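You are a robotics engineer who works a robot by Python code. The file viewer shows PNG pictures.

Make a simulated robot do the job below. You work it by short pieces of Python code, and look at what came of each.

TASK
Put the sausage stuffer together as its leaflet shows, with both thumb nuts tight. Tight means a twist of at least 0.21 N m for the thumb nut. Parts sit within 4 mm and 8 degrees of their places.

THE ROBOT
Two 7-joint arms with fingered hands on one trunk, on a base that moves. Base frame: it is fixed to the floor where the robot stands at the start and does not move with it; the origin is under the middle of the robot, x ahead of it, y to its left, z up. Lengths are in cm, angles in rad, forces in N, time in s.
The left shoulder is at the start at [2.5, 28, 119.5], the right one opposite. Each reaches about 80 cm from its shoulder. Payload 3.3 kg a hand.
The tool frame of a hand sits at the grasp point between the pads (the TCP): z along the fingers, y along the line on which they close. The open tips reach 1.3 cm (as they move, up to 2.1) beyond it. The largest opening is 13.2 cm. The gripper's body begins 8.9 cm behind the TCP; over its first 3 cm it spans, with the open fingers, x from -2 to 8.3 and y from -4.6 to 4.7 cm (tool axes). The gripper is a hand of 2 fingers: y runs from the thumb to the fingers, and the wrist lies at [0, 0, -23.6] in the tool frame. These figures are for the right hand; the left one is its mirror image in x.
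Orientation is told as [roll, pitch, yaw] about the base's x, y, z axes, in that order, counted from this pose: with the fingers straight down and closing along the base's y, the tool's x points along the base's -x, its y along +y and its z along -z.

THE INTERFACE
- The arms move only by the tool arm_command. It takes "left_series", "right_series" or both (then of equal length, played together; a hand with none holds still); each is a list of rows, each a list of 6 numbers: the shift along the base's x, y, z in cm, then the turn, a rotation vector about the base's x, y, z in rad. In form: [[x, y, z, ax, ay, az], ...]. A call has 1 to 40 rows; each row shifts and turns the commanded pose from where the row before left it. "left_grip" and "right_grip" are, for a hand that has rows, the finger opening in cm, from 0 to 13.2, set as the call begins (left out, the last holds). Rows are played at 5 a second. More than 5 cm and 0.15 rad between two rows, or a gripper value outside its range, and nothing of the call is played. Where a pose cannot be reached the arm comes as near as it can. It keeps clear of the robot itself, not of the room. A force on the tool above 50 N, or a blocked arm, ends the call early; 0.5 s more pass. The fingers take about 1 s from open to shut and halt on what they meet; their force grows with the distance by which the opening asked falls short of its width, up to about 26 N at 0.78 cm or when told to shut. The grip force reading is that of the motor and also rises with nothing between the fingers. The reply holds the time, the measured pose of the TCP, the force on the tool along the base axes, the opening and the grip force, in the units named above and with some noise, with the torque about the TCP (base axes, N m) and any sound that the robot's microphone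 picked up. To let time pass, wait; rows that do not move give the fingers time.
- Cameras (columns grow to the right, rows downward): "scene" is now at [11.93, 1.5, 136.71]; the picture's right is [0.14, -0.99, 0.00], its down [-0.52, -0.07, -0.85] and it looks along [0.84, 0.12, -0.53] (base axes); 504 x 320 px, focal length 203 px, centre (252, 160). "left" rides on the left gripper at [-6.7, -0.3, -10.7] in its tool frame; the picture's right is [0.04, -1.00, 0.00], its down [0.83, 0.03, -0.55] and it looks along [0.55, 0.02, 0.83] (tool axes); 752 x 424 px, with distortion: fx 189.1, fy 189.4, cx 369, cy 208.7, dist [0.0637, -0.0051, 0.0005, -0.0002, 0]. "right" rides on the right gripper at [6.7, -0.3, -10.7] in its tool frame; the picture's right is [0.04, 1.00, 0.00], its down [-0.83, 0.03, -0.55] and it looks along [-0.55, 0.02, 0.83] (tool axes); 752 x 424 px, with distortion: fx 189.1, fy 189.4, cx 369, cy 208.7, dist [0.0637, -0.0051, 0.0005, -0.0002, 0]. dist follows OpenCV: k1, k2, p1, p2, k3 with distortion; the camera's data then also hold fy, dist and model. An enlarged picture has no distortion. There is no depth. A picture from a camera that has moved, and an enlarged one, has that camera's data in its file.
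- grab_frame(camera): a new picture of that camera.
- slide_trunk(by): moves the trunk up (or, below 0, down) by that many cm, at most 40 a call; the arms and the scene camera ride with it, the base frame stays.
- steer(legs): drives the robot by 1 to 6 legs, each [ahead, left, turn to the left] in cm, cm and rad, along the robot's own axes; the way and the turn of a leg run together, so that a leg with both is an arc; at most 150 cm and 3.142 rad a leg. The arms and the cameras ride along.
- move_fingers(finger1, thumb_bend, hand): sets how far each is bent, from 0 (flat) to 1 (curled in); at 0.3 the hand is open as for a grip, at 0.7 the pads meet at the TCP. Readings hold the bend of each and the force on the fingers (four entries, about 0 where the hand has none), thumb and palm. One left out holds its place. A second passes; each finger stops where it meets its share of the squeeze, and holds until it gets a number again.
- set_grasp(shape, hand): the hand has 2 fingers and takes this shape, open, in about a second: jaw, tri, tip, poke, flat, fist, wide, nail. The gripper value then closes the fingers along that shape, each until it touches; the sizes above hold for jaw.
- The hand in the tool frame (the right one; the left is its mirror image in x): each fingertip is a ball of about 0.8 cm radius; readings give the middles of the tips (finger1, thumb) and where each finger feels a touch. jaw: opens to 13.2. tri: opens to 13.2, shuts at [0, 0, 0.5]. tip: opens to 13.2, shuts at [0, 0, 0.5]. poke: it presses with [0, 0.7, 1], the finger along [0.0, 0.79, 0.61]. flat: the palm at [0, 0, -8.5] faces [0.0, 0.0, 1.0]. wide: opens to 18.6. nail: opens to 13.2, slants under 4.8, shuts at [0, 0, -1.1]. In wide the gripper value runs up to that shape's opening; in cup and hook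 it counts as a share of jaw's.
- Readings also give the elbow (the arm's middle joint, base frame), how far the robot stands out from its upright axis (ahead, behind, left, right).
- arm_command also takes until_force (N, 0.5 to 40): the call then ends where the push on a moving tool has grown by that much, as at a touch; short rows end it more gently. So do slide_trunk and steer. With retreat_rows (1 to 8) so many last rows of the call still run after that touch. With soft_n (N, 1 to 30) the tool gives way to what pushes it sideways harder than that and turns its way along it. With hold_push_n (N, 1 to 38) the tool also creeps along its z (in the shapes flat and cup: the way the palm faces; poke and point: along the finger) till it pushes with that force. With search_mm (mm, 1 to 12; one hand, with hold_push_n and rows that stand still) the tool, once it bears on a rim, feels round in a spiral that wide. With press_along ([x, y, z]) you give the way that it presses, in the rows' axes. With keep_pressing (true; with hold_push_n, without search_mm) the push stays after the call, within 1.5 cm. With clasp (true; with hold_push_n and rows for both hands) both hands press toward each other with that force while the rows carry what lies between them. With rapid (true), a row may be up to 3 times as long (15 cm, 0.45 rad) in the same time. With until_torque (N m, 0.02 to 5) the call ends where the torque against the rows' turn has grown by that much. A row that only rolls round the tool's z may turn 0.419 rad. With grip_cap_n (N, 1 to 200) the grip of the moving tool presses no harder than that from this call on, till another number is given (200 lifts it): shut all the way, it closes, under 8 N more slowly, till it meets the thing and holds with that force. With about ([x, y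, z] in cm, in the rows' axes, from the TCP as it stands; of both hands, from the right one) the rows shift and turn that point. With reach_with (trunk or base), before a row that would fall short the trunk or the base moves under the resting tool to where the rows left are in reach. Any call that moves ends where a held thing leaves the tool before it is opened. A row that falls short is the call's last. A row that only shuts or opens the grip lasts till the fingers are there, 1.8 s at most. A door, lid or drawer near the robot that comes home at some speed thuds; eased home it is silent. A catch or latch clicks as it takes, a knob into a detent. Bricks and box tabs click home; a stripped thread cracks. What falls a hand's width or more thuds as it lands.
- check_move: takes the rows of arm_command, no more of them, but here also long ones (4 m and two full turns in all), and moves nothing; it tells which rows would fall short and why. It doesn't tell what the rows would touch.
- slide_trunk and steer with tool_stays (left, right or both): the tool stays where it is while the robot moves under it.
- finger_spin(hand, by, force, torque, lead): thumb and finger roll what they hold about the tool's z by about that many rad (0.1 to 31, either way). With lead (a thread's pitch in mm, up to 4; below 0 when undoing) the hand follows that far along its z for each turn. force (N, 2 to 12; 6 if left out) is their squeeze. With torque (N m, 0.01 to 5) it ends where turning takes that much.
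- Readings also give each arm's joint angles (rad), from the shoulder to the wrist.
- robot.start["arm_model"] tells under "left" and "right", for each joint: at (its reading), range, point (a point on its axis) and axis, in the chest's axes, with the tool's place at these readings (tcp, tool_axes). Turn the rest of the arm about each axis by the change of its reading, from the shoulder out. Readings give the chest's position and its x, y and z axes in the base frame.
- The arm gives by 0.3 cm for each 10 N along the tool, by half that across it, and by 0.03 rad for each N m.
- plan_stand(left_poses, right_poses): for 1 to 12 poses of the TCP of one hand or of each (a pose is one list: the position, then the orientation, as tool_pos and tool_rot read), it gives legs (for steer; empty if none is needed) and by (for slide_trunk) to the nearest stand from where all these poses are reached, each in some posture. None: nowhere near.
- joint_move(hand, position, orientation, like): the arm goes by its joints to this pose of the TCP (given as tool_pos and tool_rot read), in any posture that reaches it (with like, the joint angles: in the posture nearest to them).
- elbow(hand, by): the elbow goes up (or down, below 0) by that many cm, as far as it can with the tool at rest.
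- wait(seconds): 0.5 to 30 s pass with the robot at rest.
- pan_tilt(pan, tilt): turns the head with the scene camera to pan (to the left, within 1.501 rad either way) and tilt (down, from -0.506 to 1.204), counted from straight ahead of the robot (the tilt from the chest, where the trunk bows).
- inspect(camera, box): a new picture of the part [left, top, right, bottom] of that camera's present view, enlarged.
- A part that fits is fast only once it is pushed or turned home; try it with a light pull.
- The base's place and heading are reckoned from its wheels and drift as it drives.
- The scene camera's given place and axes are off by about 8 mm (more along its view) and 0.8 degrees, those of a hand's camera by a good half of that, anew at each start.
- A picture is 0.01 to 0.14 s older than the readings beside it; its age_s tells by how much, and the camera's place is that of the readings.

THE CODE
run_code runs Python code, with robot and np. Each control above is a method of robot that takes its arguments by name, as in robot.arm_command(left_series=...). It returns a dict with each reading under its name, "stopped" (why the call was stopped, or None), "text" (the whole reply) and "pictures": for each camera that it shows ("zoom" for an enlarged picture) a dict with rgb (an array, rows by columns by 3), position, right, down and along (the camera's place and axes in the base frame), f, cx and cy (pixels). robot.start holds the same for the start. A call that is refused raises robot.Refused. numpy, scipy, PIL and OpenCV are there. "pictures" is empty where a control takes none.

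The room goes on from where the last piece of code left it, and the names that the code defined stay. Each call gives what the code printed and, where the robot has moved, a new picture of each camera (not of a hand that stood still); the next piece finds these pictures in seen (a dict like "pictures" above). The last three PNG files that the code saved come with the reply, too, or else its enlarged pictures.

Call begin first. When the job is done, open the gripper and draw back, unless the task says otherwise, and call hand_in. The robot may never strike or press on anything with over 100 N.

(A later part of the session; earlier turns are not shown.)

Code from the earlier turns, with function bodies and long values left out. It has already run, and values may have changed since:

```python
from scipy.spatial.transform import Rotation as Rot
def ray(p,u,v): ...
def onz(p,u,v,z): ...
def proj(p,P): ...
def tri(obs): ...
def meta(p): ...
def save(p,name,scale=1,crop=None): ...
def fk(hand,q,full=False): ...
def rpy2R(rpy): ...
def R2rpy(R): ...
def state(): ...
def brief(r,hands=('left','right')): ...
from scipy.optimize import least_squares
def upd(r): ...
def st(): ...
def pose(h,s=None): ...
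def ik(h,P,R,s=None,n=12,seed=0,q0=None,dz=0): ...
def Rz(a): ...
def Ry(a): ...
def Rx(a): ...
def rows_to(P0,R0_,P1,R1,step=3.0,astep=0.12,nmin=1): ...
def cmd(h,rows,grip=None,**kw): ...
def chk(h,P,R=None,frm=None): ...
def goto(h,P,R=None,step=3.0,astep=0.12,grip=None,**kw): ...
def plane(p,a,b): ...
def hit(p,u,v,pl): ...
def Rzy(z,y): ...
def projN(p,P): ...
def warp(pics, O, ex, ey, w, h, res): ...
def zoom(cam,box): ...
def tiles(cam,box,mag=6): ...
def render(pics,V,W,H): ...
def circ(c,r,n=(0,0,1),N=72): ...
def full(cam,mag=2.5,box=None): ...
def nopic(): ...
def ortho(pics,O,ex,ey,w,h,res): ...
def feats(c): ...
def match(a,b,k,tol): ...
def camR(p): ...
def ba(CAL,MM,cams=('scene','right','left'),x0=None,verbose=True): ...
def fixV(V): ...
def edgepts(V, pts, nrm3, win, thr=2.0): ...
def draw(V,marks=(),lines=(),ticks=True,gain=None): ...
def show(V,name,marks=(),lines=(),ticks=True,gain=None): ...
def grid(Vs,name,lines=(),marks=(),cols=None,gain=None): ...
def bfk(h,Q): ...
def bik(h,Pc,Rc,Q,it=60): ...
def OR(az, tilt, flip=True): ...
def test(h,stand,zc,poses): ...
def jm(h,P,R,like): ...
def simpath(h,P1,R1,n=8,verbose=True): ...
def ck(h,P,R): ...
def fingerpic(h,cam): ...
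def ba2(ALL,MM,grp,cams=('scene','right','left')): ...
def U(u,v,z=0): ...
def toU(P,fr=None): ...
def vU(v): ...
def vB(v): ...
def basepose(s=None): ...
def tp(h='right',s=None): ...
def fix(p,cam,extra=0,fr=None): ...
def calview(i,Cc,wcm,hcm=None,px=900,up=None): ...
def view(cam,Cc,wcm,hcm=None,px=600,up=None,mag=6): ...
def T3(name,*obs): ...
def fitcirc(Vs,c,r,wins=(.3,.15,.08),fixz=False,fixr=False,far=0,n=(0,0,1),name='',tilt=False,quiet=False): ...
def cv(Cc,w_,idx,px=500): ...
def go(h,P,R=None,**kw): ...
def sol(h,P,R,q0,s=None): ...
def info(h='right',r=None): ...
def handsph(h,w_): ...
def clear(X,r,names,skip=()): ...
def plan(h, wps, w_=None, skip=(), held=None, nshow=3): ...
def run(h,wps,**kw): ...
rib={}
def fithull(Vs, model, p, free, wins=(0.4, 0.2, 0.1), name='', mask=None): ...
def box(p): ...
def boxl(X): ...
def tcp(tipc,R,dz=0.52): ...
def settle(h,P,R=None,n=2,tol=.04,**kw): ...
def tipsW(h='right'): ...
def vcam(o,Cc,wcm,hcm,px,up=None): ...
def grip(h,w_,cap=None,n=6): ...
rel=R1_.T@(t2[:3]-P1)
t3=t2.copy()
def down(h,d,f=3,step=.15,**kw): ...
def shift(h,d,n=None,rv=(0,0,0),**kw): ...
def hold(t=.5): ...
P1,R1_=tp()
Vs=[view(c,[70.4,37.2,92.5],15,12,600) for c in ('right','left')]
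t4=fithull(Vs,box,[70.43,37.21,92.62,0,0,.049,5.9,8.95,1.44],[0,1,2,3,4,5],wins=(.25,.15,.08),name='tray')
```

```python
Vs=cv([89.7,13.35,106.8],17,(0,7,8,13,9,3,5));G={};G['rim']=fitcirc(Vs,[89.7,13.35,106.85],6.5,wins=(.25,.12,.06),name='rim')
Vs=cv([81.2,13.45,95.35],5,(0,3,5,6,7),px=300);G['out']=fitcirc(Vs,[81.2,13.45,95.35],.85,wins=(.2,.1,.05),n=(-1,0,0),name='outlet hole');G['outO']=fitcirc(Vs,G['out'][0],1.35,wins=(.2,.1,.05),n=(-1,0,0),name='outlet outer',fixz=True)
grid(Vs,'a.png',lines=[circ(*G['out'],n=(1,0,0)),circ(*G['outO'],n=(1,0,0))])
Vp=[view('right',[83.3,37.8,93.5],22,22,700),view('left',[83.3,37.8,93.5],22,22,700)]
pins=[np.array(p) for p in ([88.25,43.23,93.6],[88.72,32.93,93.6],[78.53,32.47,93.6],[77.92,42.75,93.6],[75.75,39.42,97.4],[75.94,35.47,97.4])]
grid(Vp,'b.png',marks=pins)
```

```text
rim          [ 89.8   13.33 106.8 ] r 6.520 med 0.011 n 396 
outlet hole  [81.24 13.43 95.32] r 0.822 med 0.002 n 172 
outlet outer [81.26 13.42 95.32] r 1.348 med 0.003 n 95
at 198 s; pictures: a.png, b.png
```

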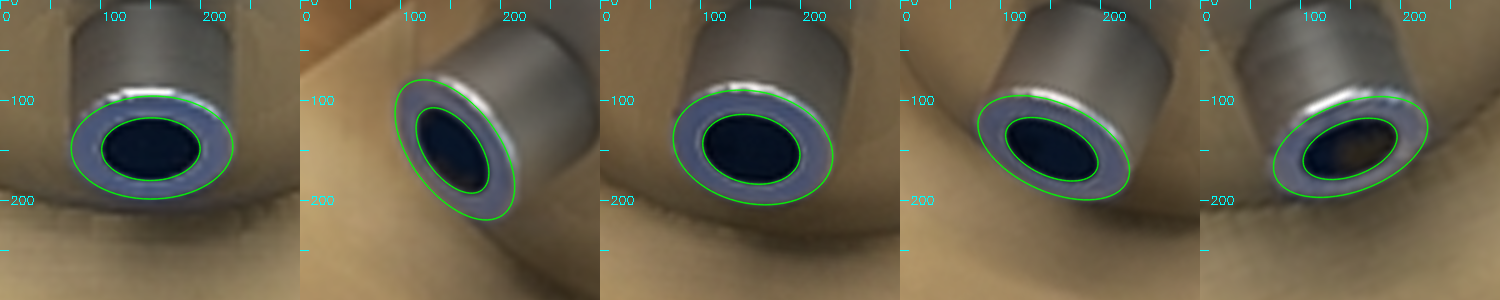

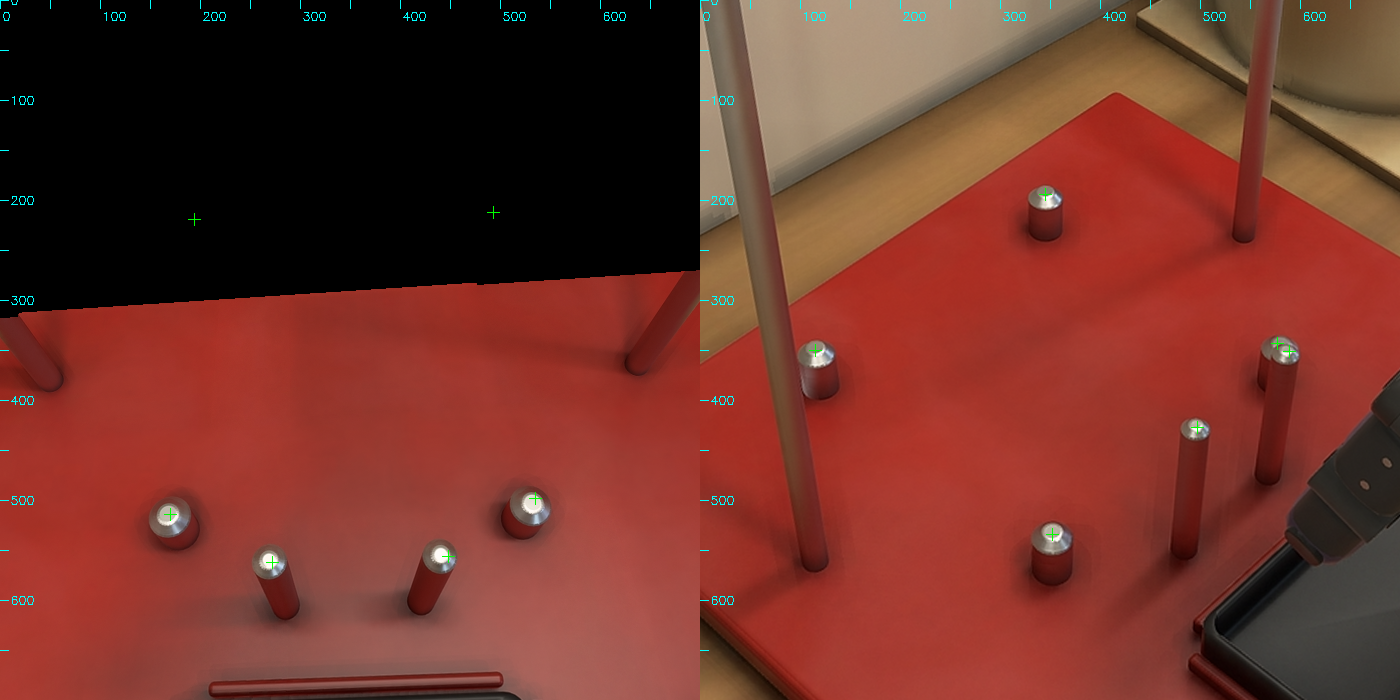

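```python
AX=np.array([83.35,37.87,0]);YAW=.049
for az,tl_ in ((.5,.45),(.35,.5),(.6,.35)):
    print(az,tl_)
    Rp=OR(az,tl_);Rq=OR(az+.06,tl_);g=tcp([89.8,13.33,105.6],Rp);q_=tcp(AX+[0,0,106.65],Rq)
    up=np.array([0,0,7.6])
    plan('right',[([72,25,112],Rp),([84,14,114],Rp),(g+[0,0,4],Rp),(g,Rp),(g+up,Rp),([78,17,113.7],Rp),([74.5,26.5,113.7],Rq),([76.5,36.5,113.7],Rq),(q_+[0,0,6.6],Rq),(q_,Rq)],w_=14,skip=('cyl','outlet'))
```

```text
0.5 0.45
 -> [ 72.  25. 112.] margin 0.13 [ 0.3  0.4 -0.8  2.2  0.6 -1.9  1.8] pegR-tip 8.2; pegL-tip 8.8; tallL-tip 9.3
 -> [ 84.  14. 114.] margin 0.10 [ 0.2  0.2  0.1  2.1  0.5 -1.9  1. ] rodR-tip 6.3; wall-tip 8.3; tallR-tip 15.4
 -> [ 89.6   13.22 110.07] margin 0.14 [ 0.4  0.   0.2  1.8  0.5 -1.7  0.8] wall-tip 2.7; rodR-tip 6.2; piston-tip 15.4
 -> [ 89.6   13.22 106.07] margin 0.35 [ 0.4 -0.   0.3  1.7  0.6 -1.6  0.7] wall-tip 2.7; rodR-tip 6.9; piston-tip 12.1
 -> [ 89.6   13.22 113.67] margin 0.18 [ 0.4  0.1  0.2  1.8  0.5 -1.8  0.9] wall-tip 2.7; rodR-tip 6.9; piston-tip 13.1
 -> [ 78.   17.  113.7] margin 0.08 [ 0.1  0.2 -0.2  2.3  0.5 -1.9  1.3] wall-tip 4.0; rodR-tip 5.6; shelf-wrist 18.3
 -> [ 74.5  26.5 113.7] margin 0.09 [ 0.3  0.3 -0.6  2.2  0.4 -1.9  1.7] rodR-tip 8.2; wall-tip 14.7; tallR-tip 16.0
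 -> [ 76.5  36.5 113.7] margin 0.11 [ 0.5  0.1 -0.7  1.8  0.5 -1.8  1.7] rodR-tip 2.1; rodL-tip 10.0; wall-tip 15.4
 -> [ 83.16  37.75 113.72] margin 0.22 [ 0.6 -0.1 -0.5  1.5  0.6 -1.7  1.5] rodR-tip 1.2; rodL-tip 3.6; wall-tip 8.7
 -> [ 83.16  37.75 107.12] margin 0.29 [ 0.5 -0.1 -0.4  1.4  0.5 -1.5  1.5] rodR-j1 2.0; rodL-tip 3.6; wall-tip 8.7
  check: every row is in reach
0.35 0.5
 -> [ 72.  25. 112.] margin 0.13 [ 0.5  0.5 -1.1  2.2  0.6 -1.9  2.2] pegR-tip 8.2; pegL-tip 8.8; tallL-tip 9.2
 -> [ 84.  14. 114.] margin 0.14 [ 0.2  0.2 -0.1  2.1  0.6 -1.8  1.3] rodR-tip 5.2; wall-tip 9.3; tallR-tip 14.9
 -> [ 89.57  13.24 110.06] margin 0.21 [ 0.3  0.1  0.2  1.8  0.6 -1.6  1. ] wall-tip 3.7; rodR-tip 5.6; piston-tip 15.0
 -> [ 89.57  13.24 106.06] margin 0.36 [ 0.3 -0.   0.3  1.7  0.5 -1.5  0.9] wall-tip 3.7; rodR-tip 6.9; piston-tip 11.6
 -> [ 89.57  13.24 113.66] margin 0.25 [ 0.3  0.2  0.1  1.9  0.6 -1.8  1.1] wall-tip 3.7; rodR-tip 6.9; piston-tip 12.7
 -> [ 78.   17.  113.7] margin 0.15 [ 0.1  0.4 -0.3  2.3  0.5 -1.9  1.7] rodR-tip 4.8; wall-tip 5.0; piston-tip 18.3
 -> [ 74.5  26.5 113.7] margin 0.12 [ 0.3  0.4 -0.7  2.2  0.4 -1.9  2. ] rodR-tip 7.9; tallR-tip 15.6; wall-tip 15.7
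 -> [ 76.5  36.5 113.7] margin 0.13 [ 0.6  0.1 -0.9  1.8  0.6 -1.8  1.9] rodR-tip 3.0; rodL-tip 8.8; tallL-tip 15.3
 -> [ 83.12  37.77 113.71] margin 0.22 [ 0.6 -0.  -0.7  1.5  0.7 -1.7  1.7] rodR-tip 0.9; rodL-tip 2.5; wall-tip 9.7
 -> [ 83.12  37.77 107.11] margin 0.33 [ 0.5 -0.1 -0.6  1.4  0.6 -1.4  1.6] rodR-mid 1.7; rodL-tip 2.5; wall-tip 9.7
  check: every row is in reach
0.6 0.35
 -> [ 72.  25. 112.] margin 0.02 [ 0.2  0.3 -0.6  2.2  0.5 -2.   1.6] pegR-tip 8.3; pegL-tip 8.8; rodR-cam 9.1
 -> [ 84.  14. 114.] margin 0.00 [ 0.3  0.1  0.1  2.   0.4 -2.   1. ] rodR-tip 7.1; wall-tip 7.7; tallR-tip 15.8
 -> [ 89.65  13.23 110.09] margin 0.04 [ 0.4  0.1  0.3  1.7  0.4 -1.8  0.8] wall-tip 2.0; rodR-tip 6.8; piston-tip 15.8
 -> [ 89.65  13.23 106.09] margin 0.26 [ 0.4  0.   0.3  1.6  0.4 -1.7  0.7] wall-tip 2.0; rodR-tip 7.2; piston-tip 12.6
 -> [ 89.65  13.23 113.69] margin 0.10 [ 0.5  0.1  0.2  1.7  0.4 -1.9  0.9] wall-tip 2.0; rodR-tip 7.2; piston-tip 13.5
 -> [ 78.   17.  113.7] margin -1.00 [ 0.2  0.1 -0.1  2.2  0.4 -2.   1.2] wall-tip 3.3; rodR-tip 6.1; shelf-wrist 17.3
 -> [ 74.5  26.5 113.7] margin -1.00 [ 0.3  0.1 -0.4  2.1  0.4 -2.   1.5] rodR-tip 7.5; wall-tip 14.1; tallR-tip 16.2
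 -> [ 76.5  36.5 113.7] margin 0.01 [ 0.5 -0.  -0.6  1.7  0.5 -1.9  1.5] rodR-tip 1.6; rodL-tip 10.8; wall-tip 14.8
 -> [ 83.21  37.76 113.74] margin 0.15 [ 0.7 -0.1 -0.4  1.4  0.5 -1.7  1.3] rodR-j2 1.5; rodL-tip 4.4; wall-tip 8.1
 -> [ 83.21  37.76 107.14] margin 0.25 [ 0.6 -0.2 -0.3  1.3  0.4 -1.5  1.3] rodR-j1 2.8; rodL-tip 4.4; wall-tip 8.1
  check: right hand would fall short: row 13, 14, 15, 16 (row 13: joint 6 at its end (1 is at the shoulder); short by 0.9 cm and 0.0 rad; another posture of the arm reaches the last pose; with reach_with the robot looks for a place from which the rows are in reach)
at 198 s; pictures: scene
```

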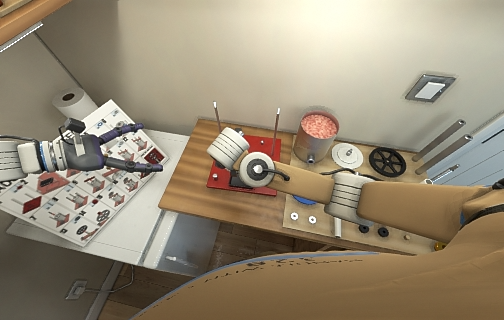

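```python
Rp=OR(.5,.52);Rq=OR(.56,.52);g=tcp([89.8,13.33,105.6],Rp)
run('right',[([72,25,111],Rp),([84,13.5,113],Rp)],step=2.5)
upd(robot.set_grasp(shape='wide',hand='right'));grip('right',15.2,200)
run('right',[(g+[0,0,4],Rp)],step=1.5);settle('right',g+[0,0,2.5],Rp);info();print(tipsW())
V=view('right',[89.8,13.33,106.8],22,20,700);c=fitcirc([V],*G['rim'],fixz=True,wins=(.3,.12,.06),name='rim');show(V,'a.png',lines=[circ(*c)],marks=tipsW())
```

```text
right P [ 83.93  13.6  113.09] az 0.501 tilt 0.514 yroll 0.002 F [ 0.3 -0.8 -0.1] M [ 0.05 -0.01  0.03] w 10.29 g 0.1 q [ 0.18  0.14  0.06  2.1   0.68 -1.82  0.89]
right P [ 89.67  13.37 109.79] az 0.501 tilt 0.523 yroll -0.003 F [-0.2  0.3 -0.6] M [-0.02  0.03 -0.02] w 15.18 g 0.1 q [ 0.35 -0.02  0.29  1.8   0.67 -1.63  0.62]
right P [ 89.5   13.05 108.68] az 0.500 tilt 0.523 yroll -0.002 F [-1.5 -0.5 -1. ] M [-0.03  0.01  0.01] w 15.18 g 0.1 q [ 0.34 -0.05  0.33  1.78  0.66 -1.59  0.58]
[[ 93.39   5.68 108.83]
 [ 85.39  20.46 108.77]]
rim          [ 89.9   13.36 106.8 ] r 6.507 med 0.009 n 67
at 208 s; pictures: scene, right, a.png
```

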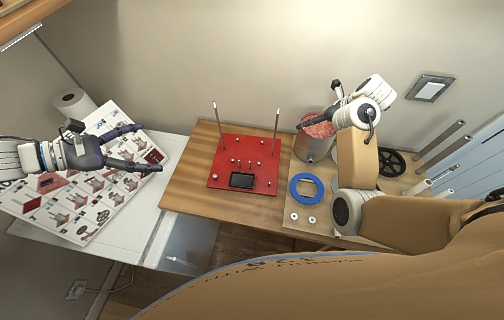

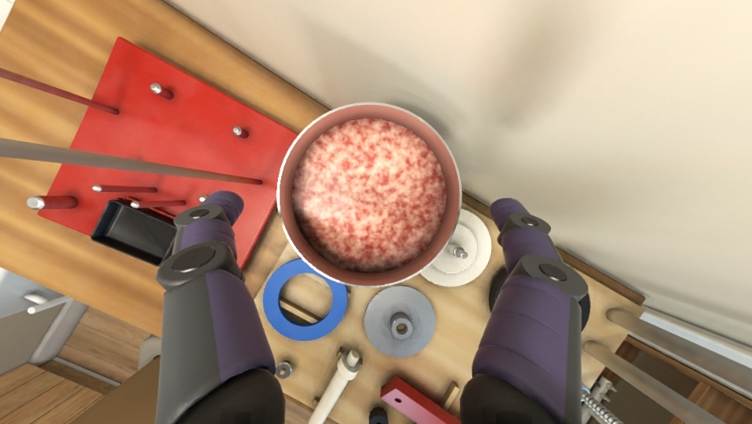

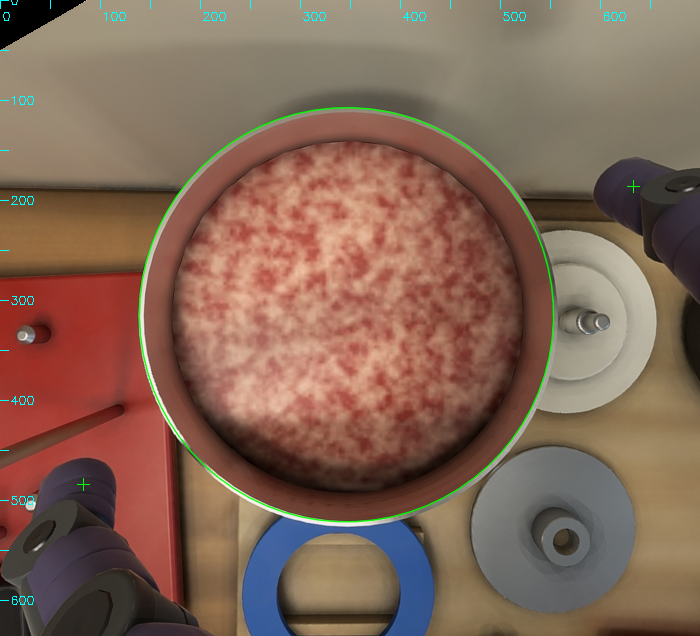

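```python
def fine(h,P,R=None,n=6,tol=.035,gain=.8,verbose=False,**kw):
    for i in range(n):
        P0,Ra=tp(h);Rt=Ra if R is None else R;d=np.array(P)-P0;rv=Rot.from_matrix(Rt@Ra.T).as_rotvec()
        if verbose: print('  err',d.round(3).tolist(),(rv*1e3).round(1))
        if np.abs(d).max()<tol and np.linalg.norm(rv)<.005: break
        k=1 if np.linalg.norm(d)>.6 else gain
        m=int(max(1,np.ceil(np.linalg.norm(d)/1.0),np.ceil(np.linalg.norm(rv)/.08)))
        r=cmd(h,[np.r_[vB(d*k)/m,vB(rv*k*(np.linalg.norm(rv)>.003))/m]]*m+[[0]*6]*2,**kw)
        if r['stopped']: print('stopped',r['stopped']);break
    return np.array(P)-tp(h)[0]
g=tcp([89.9,13.36,105.55],Rp)
fine('right',g+[0,0,2.5],Rp,verbose=True)
down('right',2.5,f=4,step=.5);info()
fine('right',g,Rp,verbose=True,until_force=4);info()
r=grip('right',0,200,8);info();print(tipsW(),r['right_finger forces'],r.get('right_touch'),r['right_fingertips'])
```

```text
err [0.177, 0.182, -0.179] [-3.   1.8 -0.1]
  err [0.081, -0.035, -0.069] [ 5.5 -2.7 -2.1]
  err [0.084, -0.016, -0.039] [ 5.5 -2.7 -2.1]
  err [0.054, -0.011, -0.029] [-5.2  4.  -0.6]
  err [-0.187, -0.062, 0.031] [-5.2  4.  -2.6]
  err [-0.023, 0.073, -0.079] [ 5.3 -6.2  7.9]
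right P [ 89.62  13.32 105.9 ] az 0.502 tilt 0.523 yroll -0.003 F [ 0.3 -1.1 -1.1] M [ 0.    0.01 -0.01] w 15.18 g 0.1 q [ 0.36 -0.14  0.45  1.7   0.61 -1.48  0.49]
  err [0.053, -0.082, 0.101] [-4.5  1.  -2.1]
  err [-0.113, -0.044, -0.019] [ 3.   1.7 -1.1]
  err [0.143, -0.025, 0.091] [ 3.   1.7 -1.1]
  err [-0.085, 0.002, -0.049] [-3.5 -0.8 -1.1]
  err [-0.04, 0.096, -0.039] [-3.5 -0.8 -1.1]
  err [-0.064, 0.13, 0.001] [ 5.   1.6 -0.1]
right P [ 89.61  13.38 106.  ] az 0.502 tilt 0.519 yroll 0.005 F [-0.2 -0.7  0.2] M [ 0.05 -0.01  0.03] w 15.18 g 0.1 q [ 0.35 -0.13  0.42  1.71  0.62 -1.49  0.51]
right P [ 89.59  13.33 106.01] az 0.499 tilt 0.519 yroll -0.002 F [-0.6 -1.1  2.1] M [-0.02  0.   -0.01] w 12.85 g 26.2 q [ 0.36 -0.13  0.43  1.71  0.62 -1.49  0.5 ]
[[ 93.21   7.06 105.55]
 [ 86.44  19.64 105.57]] [30.0, 0.0, 0.0, 0.1, 28.5, 0.1] [[0.09, 6.77, -0.37], [0.08, -6.55, -0.41]] [[-0.07, 7.24, 0.48], [-0.01, -7.05, 0.52]]
at 222 s; pictures: scene, right
```

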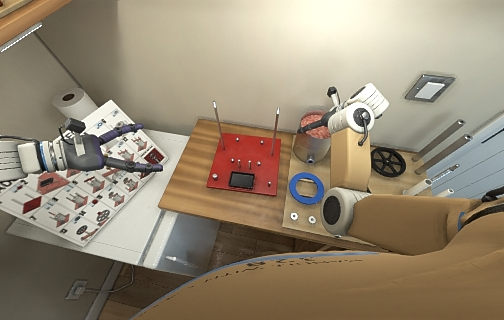

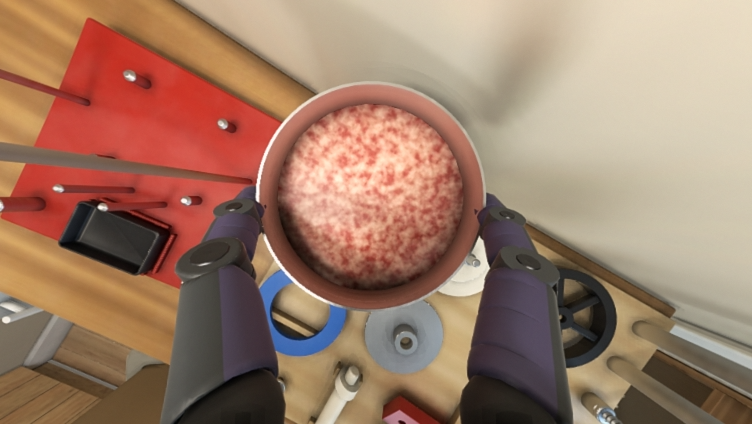

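```python
P0,Ra=tp();V0=view('right',[89.9,13.36,106.8],20,18,600);c0=fitcirc([V0],[89.9,13.36,106.8],6.5,fixr=True,wins=(.3,.12,.06),name='before')
shift('right',[0,0,1.2],8);info();r=hold(1.5);info();print(r['right_finger forces'],r.get('right_touch'))
P1,R1_=tp();cc=c0[0]+P1-P0
Vs=[view(c,cc,20,18,600) for c in ('right','left')];c1=fitcirc(Vs,cc,6.5,fixr=True,wins=(.4,.12,.06),name='after',tilt=True);print('expected',cc)
grid(Vs,'a.png',lines=[circ(cc,6.5)])
```

```text
before       [ 89.93  13.37 106.86] r 6.500 med 0.010 n 71 
right P [ 89.69  13.32 106.58] az 0.501 tilt 0.516 yroll -0.006 F [ -0.6  -0.1 -23.4] M [ 0.03  0.01 -0.02] w 12.89 g 26.4 q [ 0.35 -0.12  0.4   1.73  0.64 -1.51  0.52]
right P [ 89.74  13.31 106.59] az 0.501 tilt 0.518 yroll -0.006 F [  0.4   1.2 -23.4] M [-0.01  0.03  0.02] w 12.89 g 25.7 q [ 0.35 -0.12  0.4   1.73  0.63 -1.51  0.52]
[31.4, 0.0, 0.0, 0.1, 31.2, 0.1] [[0.01, 6.72, -0.4], [-0.05, -6.56, -0.26]]
after        [ 90.16  13.4  107.14] r 6.500 med 0.013 n 133 tilt mrad [-7.26 30.61]
expected [ 90.08  13.35 107.44]
at 225 s; pictures: scene, right, a.png
```

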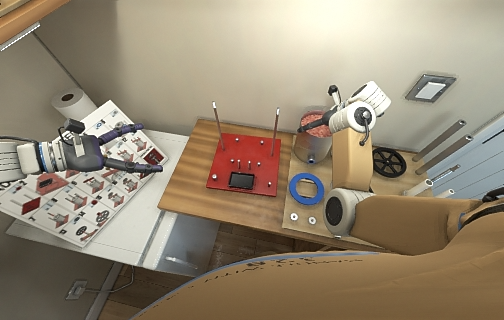

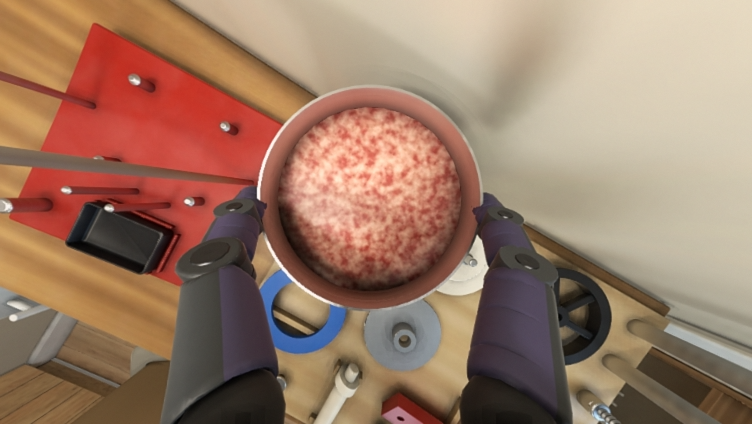

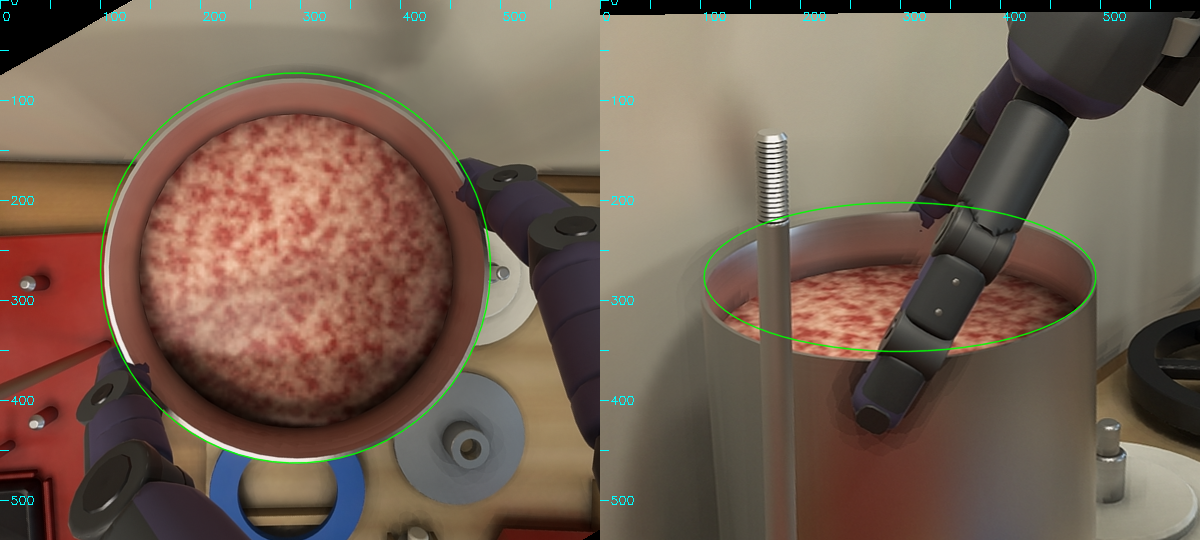

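```python
def rimrel(name,cams=('right','left')):
    global relc
    P1,R1_=tp();cc=P1+R1_@relc
    Vs=[view(c,cc,18,16,500) for c in cams];p=fitcirc(Vs,cc,6.5,fixr=True,wins=(.3,.12,.06),name=name,tilt=True)
    relc=R1_.T@(p[:3]-P1);print('   rel',relc,'above TCP',round(p[2]-P1[2],3),'t',st()['t']);return p,Vs
relc=R1_.T@(c1[:3]-P1)
shift('right',[0,0,.6],4);hold(1);info();p,Vs=rimrel('a')
hold(6);info();p,Vs=rimrel('b');print(st()['right_finger forces'],st().get('right_touch'));nopic()
```

```text
right P [ 89.58  13.24 107.74] az 0.501 tilt 0.518 yroll -0.006 F [  0.1   0.3 -23.2] M [-0.02  0.02 -0.01] w 12.89 g 26.0 q [ 0.34 -0.07  0.35  1.76  0.66 -1.57  0.56]
a            [ 90.09  13.33 108.24] r 6.500 med 0.015 n 133 tilt mrad [-6.35 35.91]
   rel [ 0.68  0.16 -0.19] above TCP 0.505 t 227.5
right P [ 89.58  13.24 107.74] az 0.501 tilt 0.518 yroll -0.006 F [  0.5   0.6 -23.8] M [-0.01  0.01 -0.01] w 12.89 g 26.0 q [ 0.34 -0.07  0.35  1.76  0.66 -1.57  0.56]
b            [ 90.1   13.33 108.23] r 6.500 med 0.011 n 119 tilt mrad [-4.39 33.71]
   rel [ 0.68  0.17 -0.18] above TCP 0.49 t 233.5
[31.4, 0.0, 0.1, 0.1, 31.1, 0.0] [[0.03, 6.71, -0.45], [-0.02, -6.67, -0.34]]
at 233 s; pictures: scene, right, none.png
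```

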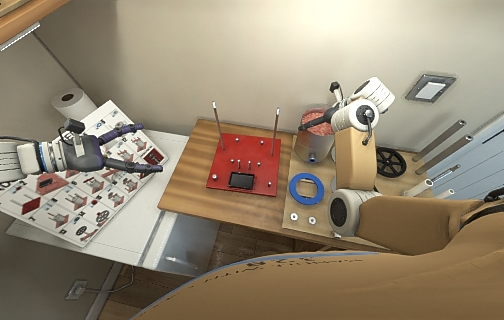

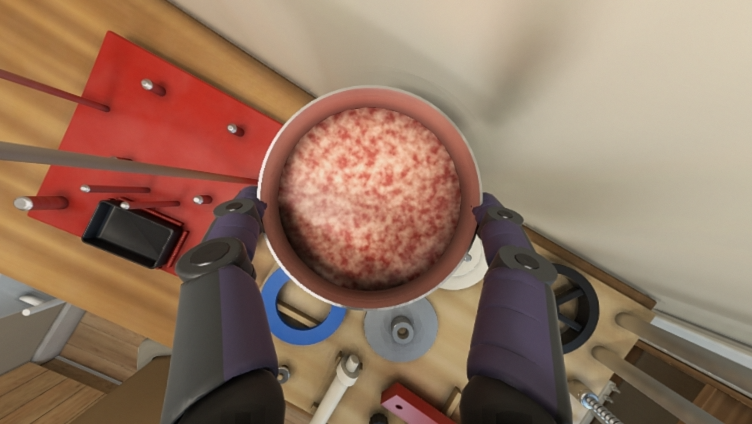

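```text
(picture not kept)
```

```python
def lower_until_free(h,d,fz,step=.2):
    # lower in small steps till the borne load is under fz
    for i in range(int(d/step)):
        r=cmd(h,[[0,0,-step,0,0,0],[0]*6,[0]*6]);
        if r[h+'_ft_force'][2]>-fz or r['stopped']: break
    return r
down('right',1.6,f=6,step=.2);info()
shift('right',[-.35,-.1,-.15],2);lower_until_free('right',1.5,3);info()
grip('right',14.8);hold();info()
Vs=[view(c,[89.9,13.36,106.8],18,16,500) for c in ('right','left')];c1=fitcirc(Vs[:1],[89.9,13.36,106.82],6.5,fixr=True,fixz=True,wins=(.5,.25,.12,.06),name='rim')
fw=np.array([np.cos(.5),np.sin(.5),0])
g=tcp([*c1[0][:2],105.45],Rp)+.4*fw
fine('right',g,None,n=3,tol=.08,until_force=5);info()
r=grip('right',0,200,8);info();print(r['right_finger forces'],r.get('right_touch'))
P0,Ra=tp();relc=Ra.T@(c1[0]-[0,0,.3]-P0)
shift('right',[0,0,1.8],10);hold(1);info();p,Vs=rimrel('lifted');grid(Vs,'a.png',lines=[circ(p[:3],6.5)])
```

```text
right P [ 89.56  13.24 106.34] az 0.500 tilt 0.521 yroll -0.003 F [ -0.9  -0.9 -19.6] M [-0.08 -0.08 -0.07] w 12.89 g 25.5 q [ 0.34 -0.13  0.41  1.73  0.63 -1.5   0.51]
right P [ 89.11  13.25 106.09] az 0.502 tilt 0.523 yroll -0.003 F [ 1.2 -1.7  3. ] M [0.02 0.03 0.  ] w 12.87 g 26.2 q [ 0.34 -0.14  0.43  1.73  0.62 -1.5   0.5 ]
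right P [ 88.71  13.17 106.32] az 0.498 tilt 0.515 yroll -0.003 F [ 0.6 -0.1  0.8] M [ 0.04 -0.01  0.02] w 14.91 g 0.0 q [ 0.33 -0.12  0.39  1.75  0.64 -1.52  0.52]
rim          [ 89.28  13.24 106.82] r 6.500 med 0.017 n 73 
right P [ 89.48  13.29 105.83] az 0.498 tilt 0.515 yroll -0.003 F [ 0.4 -0.3 -0.6] M [ 0.    0.01 -0.02] w 14.91 g 0.1 q [ 0.35 -0.13  0.42  1.71  0.63 -1.49  0.5 ]
right P [ 89.44  13.32 105.83] az 0.497 tilt 0.514 yroll -0.000 F [-1.8  1.2  0. ] M [-0.11 -0.06 -0.07] w 12.61 g 25.7 q [ 0.35 -0.13  0.42  1.71  0.63 -1.49  0.51]
[29.9, 0.0, 0.0, 0.0, 31.9, 0.1] [[-0.05, 6.8, -0.66], [-0.03, -6.61, -0.76]]
right P [ 89.43  13.22 107.64] az 0.500 tilt 0.517 yroll -0.003 F [  1.    0.  -24.4] M [ 0.04 -0.06 -0.05] w 12.60 g 26.5 q [ 0.33 -0.07  0.34  1.77  0.67 -1.56  0.55]
lifted       [ 89.39  13.02 108.41] r 6.500 med 0.011 n 110 tilt mrad [ 9.81 -4.29]
   rel [ 0.27  0.15 -0.73] above TCP 0.771 t 250.4
at 250 s; pictures: scene, right, a.png
```

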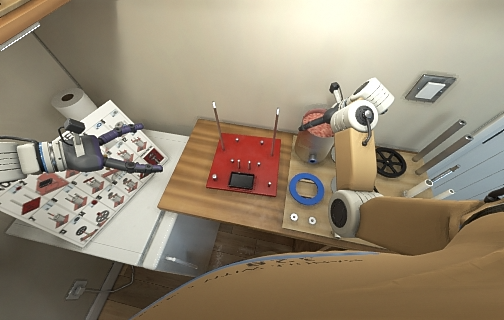

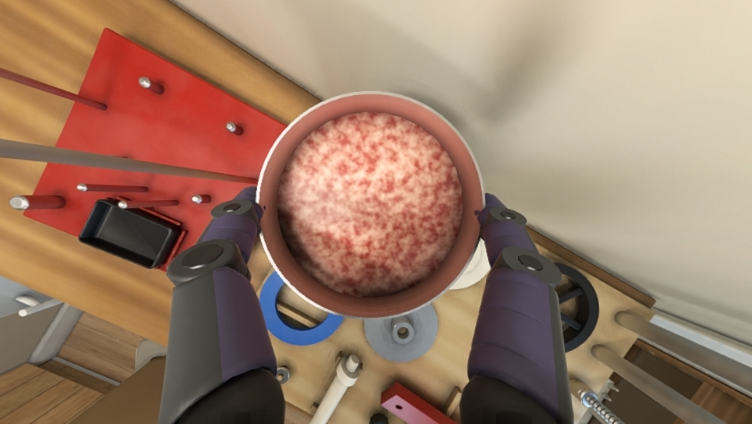

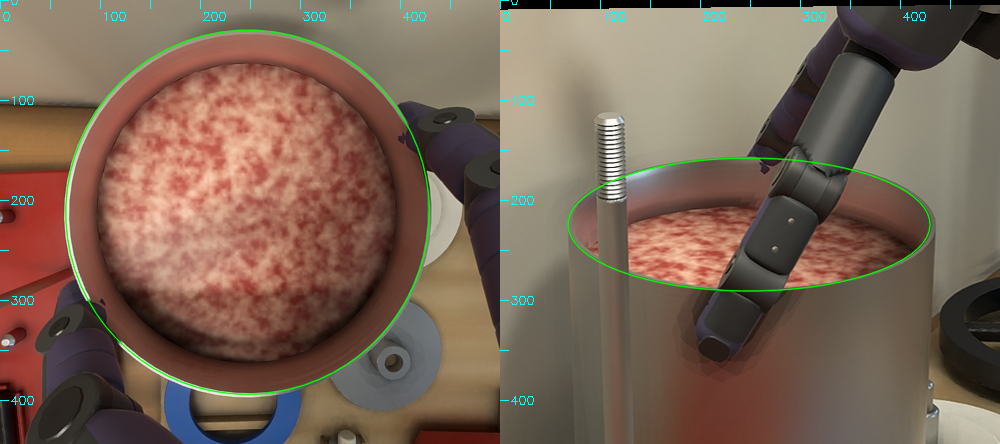

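```python
def ease(h,P,R=None,v=1.2,w=.06,**kw):
    P0,Ra=tp(h);R=Ra if R is None else R;d=vB(np.array(P,float)-P0);rv=vB(Rot.from_matrix(R@Ra.T).as_rotvec())
    n=int(min(38,max(3,np.ceil(1.5*np.linalg.norm(d)/v),np.ceil(1.5*np.linalg.norm(rv)/w))))
    t=np.linspace(0,1,n+1);s_=np.diff(3*t*t-2*t**3)
    r=cmd(h,[np.r_[d*k,rv*k] for k in s_]+[[0]*6],**kw)
    return not(r['stopped'] or 'out of reach' in r['text'])
def carry(h,wps,**kw):
    for P,R in wps:
        ok=ease(h,P,R,**kw)
        if not ok: info(h);return False
    info(h);return True
Rq=OR(.56,.52)
wps=[([88.5,13.5,110.5],Rp),([78,17,111.3],Rp),([74.5,26.5,113.7],Rq),([75.5,38,113.7],Rq),([83.4,38.05,113.7],Rq)]
plan('right',wps,skip=('cyl','outlet'),held=[(relc+Rp.T@[0,0,-k],6.5) for k in (3,9)])
for w_ in wps:
    if not carry('right',[w_],v=1.1): break
    if st()['right_ft_force'][2]>-18: print('load lost?');break
hold(1.5);p,Vs=rimrel('over');grid(Vs,'a.png',lines=[circ(p[:3],6.5)])
```

```text
-> [ 88.5  13.5 110.5] margin 0.34 [ 0.3  0.   0.2  1.9  0.7 -1.7  0.7] wall-HELD 1.4; table-HELD 3.0; rodR-tip 7.1
 -> [ 78.   17.  111.3] margin 0.26 [ 0.   0.2 -0.2  2.3  0.6 -1.7  1.2] wall-HELD 3.4; table-HELD 5.0; rodR-HELD 5.6
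 -> [ 74.5  26.5 113.7] margin 0.18 [ 0.3  0.3 -0.6  2.2  0.5 -1.8  1.7] rodR-HELD 2.4; pegR-HELD 4.9; tallR-HELD 5.6
 -> [ 75.5  38.  113.7] margin 0.18 [ 0.5  0.1 -0.9  1.8  0.6 -1.8  1.8] tallR-HELD 1.6; tallL-HELD 1.7; rodR-HELD 2.2
 -> [ 83.4   38.05 113.7 ] margin 0.27 [ 0.6 -0.  -0.5  1.6  0.6 -1.6  1.5] tallL-HELD 1.7; tallR-HELD 1.8; rodR-j1 2.2
  check: every row is in reach
right P [ 88.52  13.42 110.58] az 0.499 tilt 0.519 yroll -0.001 F [ -0.4   0.3 -23.3] M [ 0.02 -0.06  0.02] w 12.61 g 25.9 q [ 0.3   0.03  0.2   1.87  0.7  -1.69  0.68]
right P [ 78.04  17.05 111.34] az 0.500 tilt 0.519 yroll -0.003 F [ -0.2   0.  -23.2] M [ 0.06  0.   -0.01] w 12.61 g 26.6 q [ 0.01  0.24 -0.21  2.26  0.64 -1.74  1.24]
right P [ 74.48  26.56 113.62] az 0.560 tilt 0.521 yroll 0.003 F [  0.1  -0.3 -23.6] M [ 0.03 -0.04  0.03] w 12.63 g 26.5 q [ 0.24  0.32 -0.61  2.23  0.43 -1.82  1.77]
right P [ 75.66  38.1  113.75] az 0.558 tilt 0.519 yroll 0.003 F [  1.2  -0.4 -23.5] M [ 0.03 -0.01  0.  ] w 12.63 g 26.0 q [ 0.5   0.09 -0.77  1.84  0.37 -1.76  1.93]
right P [ 83.28  37.88 113.63] az 0.558 tilt 0.517 yroll 0.003 F [ -0.5  -0.9 -23.5] M [ 0.03 -0.02  0.  ] w 12.63 g 26.0 q [ 0.55 -0.02 -0.49  1.61  0.33 -1.63  1.68]
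over         [ 83.19  37.72 114.23] r 6.500 med 0.012 n 134 tilt mrad [5.7  5.14]
   rel [ 0.14  0.09 -0.58] above TCP 0.578 t 267.9
at 268 s; pictures: scene, right, a.png
```

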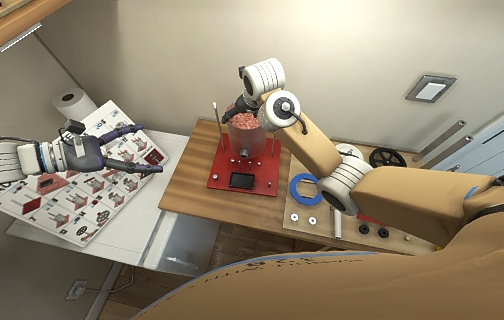

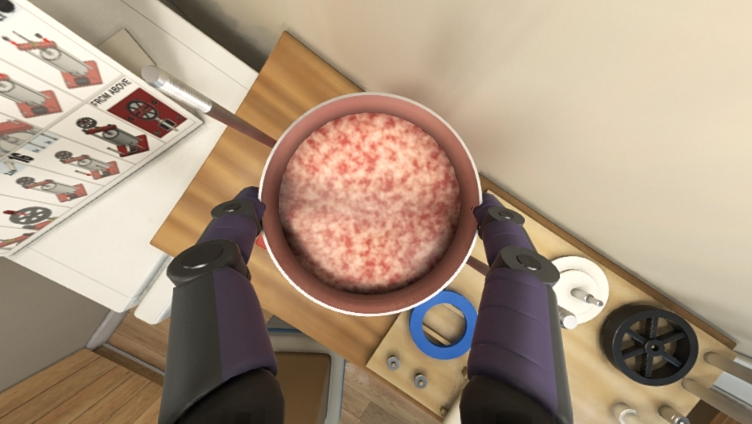

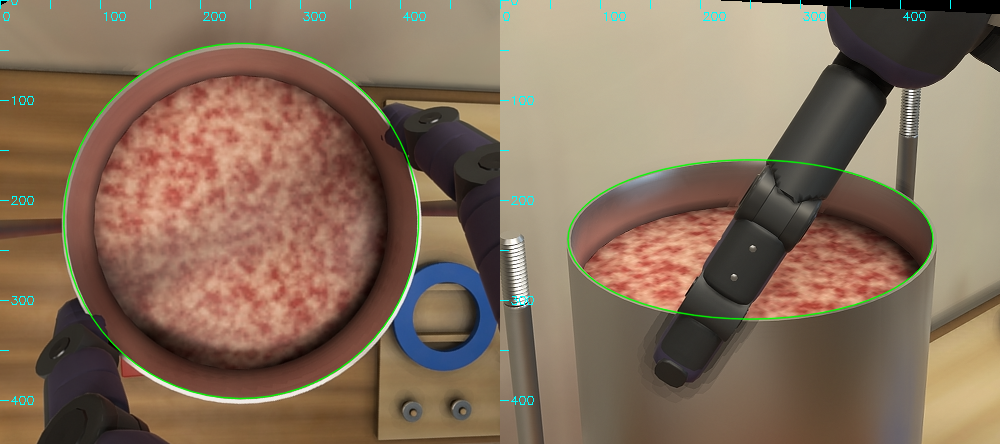

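```python
P0,_=tp();ease('right',P0+[.2,.12,-3],v=.8);hold(1);info()
P1,R1_=tp();cc=P1+R1_@relc;oc=cc+[0,0,-11.5]+Rz(YAW)@[-8.55,0,0]
Vs=[view(c,[80,37.8,97],20,16,750) for c in ('scene','left')]
nO=Rz(YAW)@[-1,0,0]
o1=fitcirc(Vs,oc,.82,fixr=True,wins=(.5,.25,.1,.05),n=nO,name='outlet');print('expected',oc,'target',AX+Rz(YAW)@[-8.55,0,0])
b1=fitcirc(Vs,cc-[0,0,16],6.5,fixr=True,far=-1,wins=(.3,.15,.07),name='foot');print('rim',cc)
grid(Vs,'a.png',lines=[circ(*o1,n=nO),circ(*b1)],marks=pins)
```

```text
right P [ 83.43  37.95 110.69] az 0.558 tilt 0.519 yroll 0.003 F [  0.3   0.4 -22.9] M [ 0.03  0.01 -0.02] w 12.63 g 25.9 q [ 0.5  -0.03 -0.47  1.54  0.33 -1.53  1.66]
outlet       [74.69 37.44 99.76] r 0.820 med 0.008 n 160 
expected [74.79 37.38 99.77] target [74.81 37.45  0.  ]
foot         [83.28 37.89 95.36] r 6.500 med 0.005 n 53 
rim [ 83.33  37.8  111.27]
at 271 s; pictures: scene, right, a.png
```

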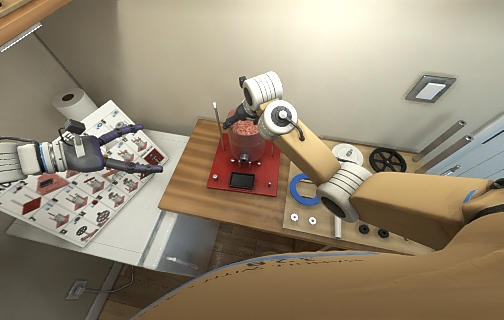

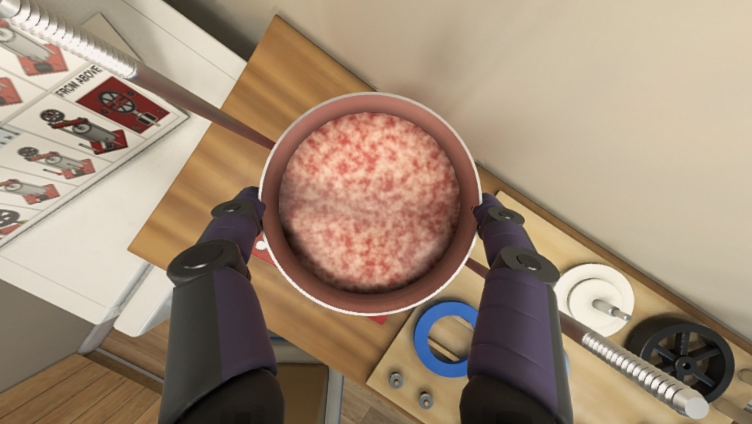

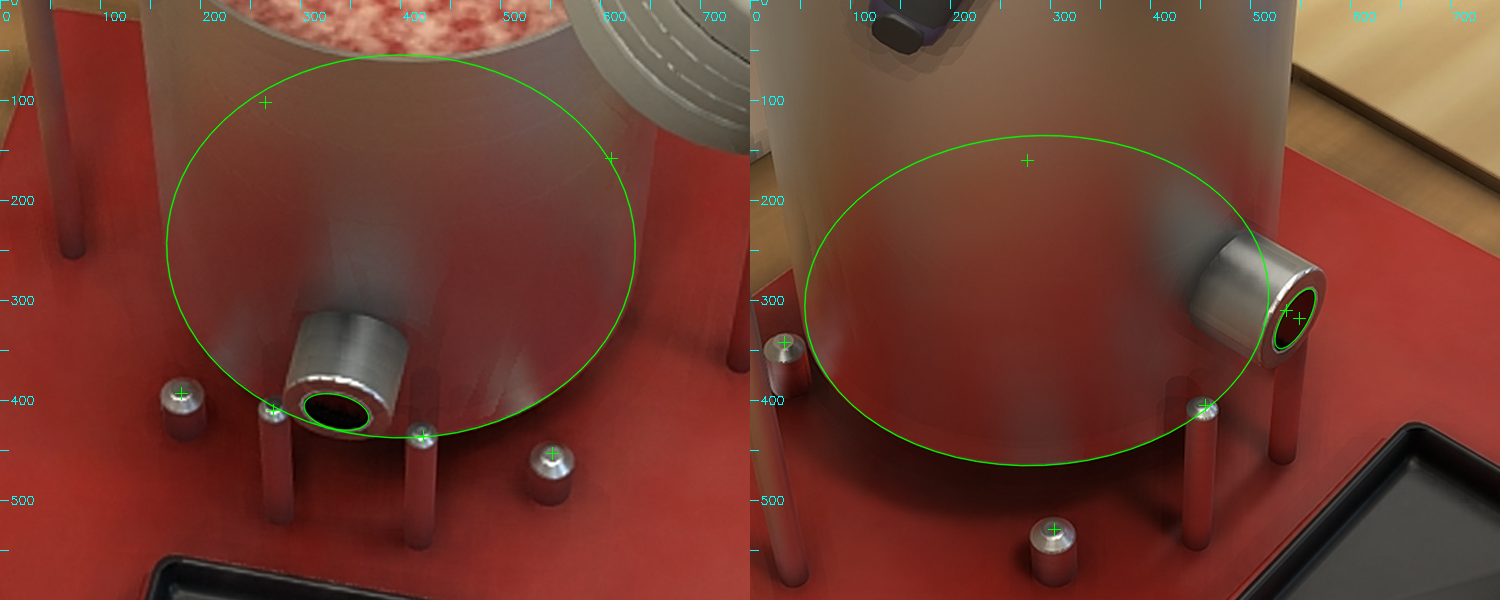

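```python
shift('right',[.06,0,-.3],2)
down('right',3.4,f=7,step=.25);info()
lower_until_free('right',1.6,2,step=.15);info()
p,Vs=rimrel('down')
Vs=[view(c,[80,37.8,96],20,16,650) for c in ('scene','left')];grid(Vs,'a.png',lines=[circ([*AX[:2],91.88],6.5)],marks=pins)
```

```text
right P [ 83.5   38.08 107.38] az 0.558 tilt 0.520 yroll 0.005 F [  1.6  -0.4 -18.6] M [0.01 0.02 0.01] w 12.63 g 25.4 q [ 0.46 -0.05 -0.45  1.46  0.33 -1.41  1.65]
  STOPPED: stopped in row 14 (right hand): the force on the tool changed by as much as was asked; the commanded pose now lies on the row's line, as far along as the tool got
  >> stopped in row 14 (right hand): the force on the tool changed by as much as was asked; the commanded pose now lies on the row's line, as far along as the tool got
right P [ 83.35  37.96 107.26] az 0.554 tilt 0.524 yroll 0.005 F [ 2.6  2.  -1.5] M [-0.14 -0.07  0.  ] w 12.57 g 25.7 q [ 0.46 -0.06 -0.44  1.46  0.32 -1.4   1.64]
down         [ 83.25  37.96 107.94] r 6.500 med 0.013 n 145 tilt mrad [-6.63  3.06]
   rel [ 0.27 -0.06 -0.63] above TCP 0.679 t 278.5
at 279 s; pictures: scene, right, a.png
```

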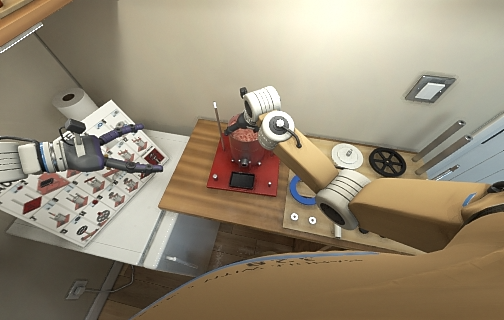

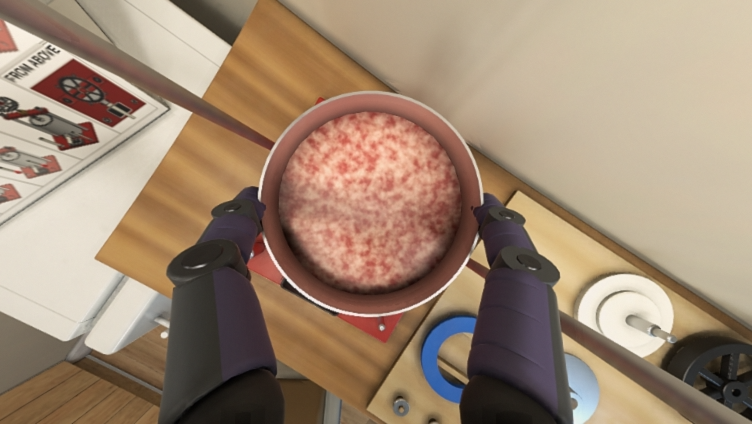

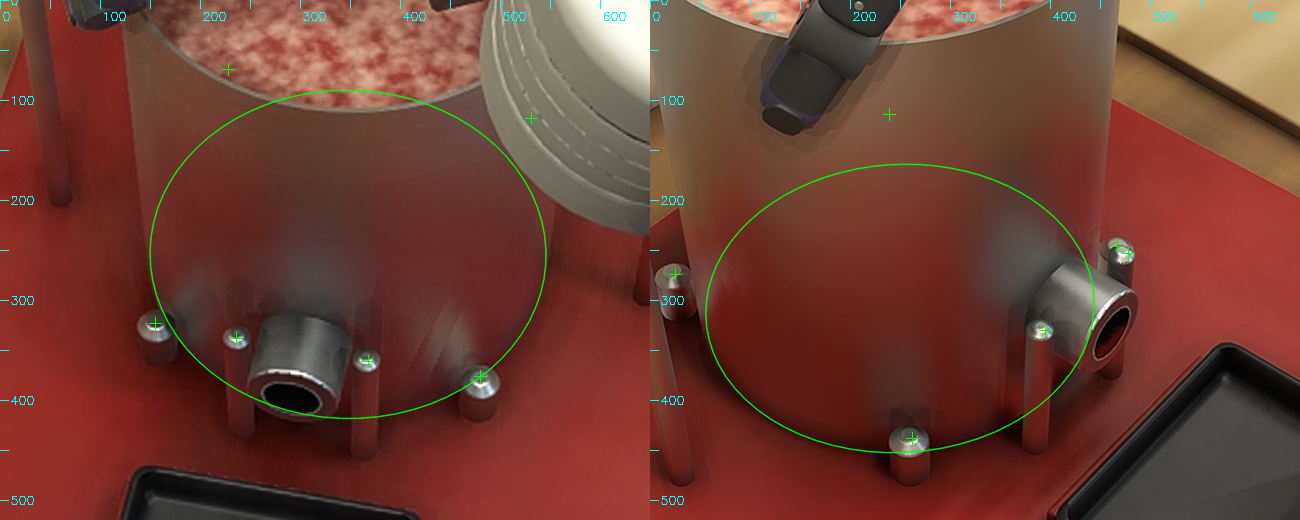

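```python
grip('right',14.3);info();shift('right',[0,0,3],4);hold();info()
def cylsil(Vs,p0,p1,r,wins=(.3,.15,.07),fixr=True,vert=False,name='',quiet=False):
    # fit the two outline lines of a round rod between heights p0[2], p1[2]
    x=np.r_[p0[:2],p1[:2],r].astype(float);z0,z1=p0[2],p1[2];t=np.linspace(0,1,14)
    def full(y):
        y=list(y)
        if vert: y=y[:2]+y[:2]+y[2:]
        return np.array(y+([x[4]] if fixr else []))
    def line(x,V,sg):
        a=np.r_[x[:2],z0];b=np.r_[x[2:4],z1];P=a+t[:,None]*(b-a);ax=(b-a)/np.linalg.norm(b-a)
        d=P-V['position'];d-=np.outer(d@ax,ax);D=np.linalg.norm(d,axis=1)[:,None];d/=D;n=np.cross(d,ax);k=x[4]/D
        return P+x[4]*(sg*n*np.sqrt(1-k*k)-d*k)
    for w_ in wins:
        obs=[(V,sg)+edgepts(V,line(x,V,sg),None,w_) for V in Vs for sg in (1,-1)]
        def f(y):
            out=[]
            for V,sg,e,nn,ok,s in obs:
                u,v=projN(V,line(full(y),V,sg));out.append((((np.c_[u,v]-e)*nn).sum(1)/s)[ok])
            return np.r_[np.concatenate(out),.002*(y-y0)]
        y0=np.r_[x[:2] if vert else x[:4],[] if fixr else x[4]];o=least_squares(f,y0,loss='cauchy',f_scale=w_/5);x=full(o.x)
    a=np.r_[x[:2],z0];b=np.r_[x[2:4],z1]
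    if not quiet: print('%-10s'%name,a,b,'r %.3f med %.3f n %d'%(x[4],np.median(abs(o.fun)),len(o.fun)))
    return a,b,x[4]
VV=[view(c,[83.3,37.9,111],27,20,900) for c in ('right','left','scene')]
rl=cylsil(VV,[82.85,47.68,110],[82.85,47.68,114.5],.4,vert=True,fixr=False,name='rodL');rr=cylsil(VV[:2],[83.8,28.05,110],[83.8,28.05,114.5],.4,vert=True,fixr=False,name='rodR')
print('mid',(rl[0]+rr[0])/2)
c=fitcirc(VV,[83.3,37.9,107.9],6.5,name='rim');grid(VV[:2],'a.png',lines=[circ(*c),circ(rl[1],rl[2]),circ(rr[1],rr[2])])
```

```text
right P [ 82.98  37.74 107.36] az 0.557 tilt 0.512 yroll 0.005 F [-0.2  0.1 -0.2] M [-0.01 -0.02  0.01] w 14.44 g 0.0 q [ 0.46 -0.05 -0.46  1.46  0.33 -1.42  1.64]
right P [ 83.4   38.09 109.59] az 0.557 tilt 0.523 yroll 0.002 F [ 0.7 -0.3  0. ] M [0.   0.01 0.  ] w 14.44 g 0.0 q [ 0.49 -0.05 -0.46  1.5   0.34 -1.48  1.64]
rodL       [ 82.97  47.63 110.  ] [ 82.97  47.63 114.5 ] r 0.394 med 0.004 n 55
rodR       [ 83.8   28.21 110.  ] [ 83.8   28.21 114.5 ] r 0.392 med 0.001 n 20
mid [ 83.38  37.92 110.  ]
rim          [ 83.13  37.82 107.85] r 6.462 med 0.013 n 166
at 284 s; pictures: scene, right, a.png
```

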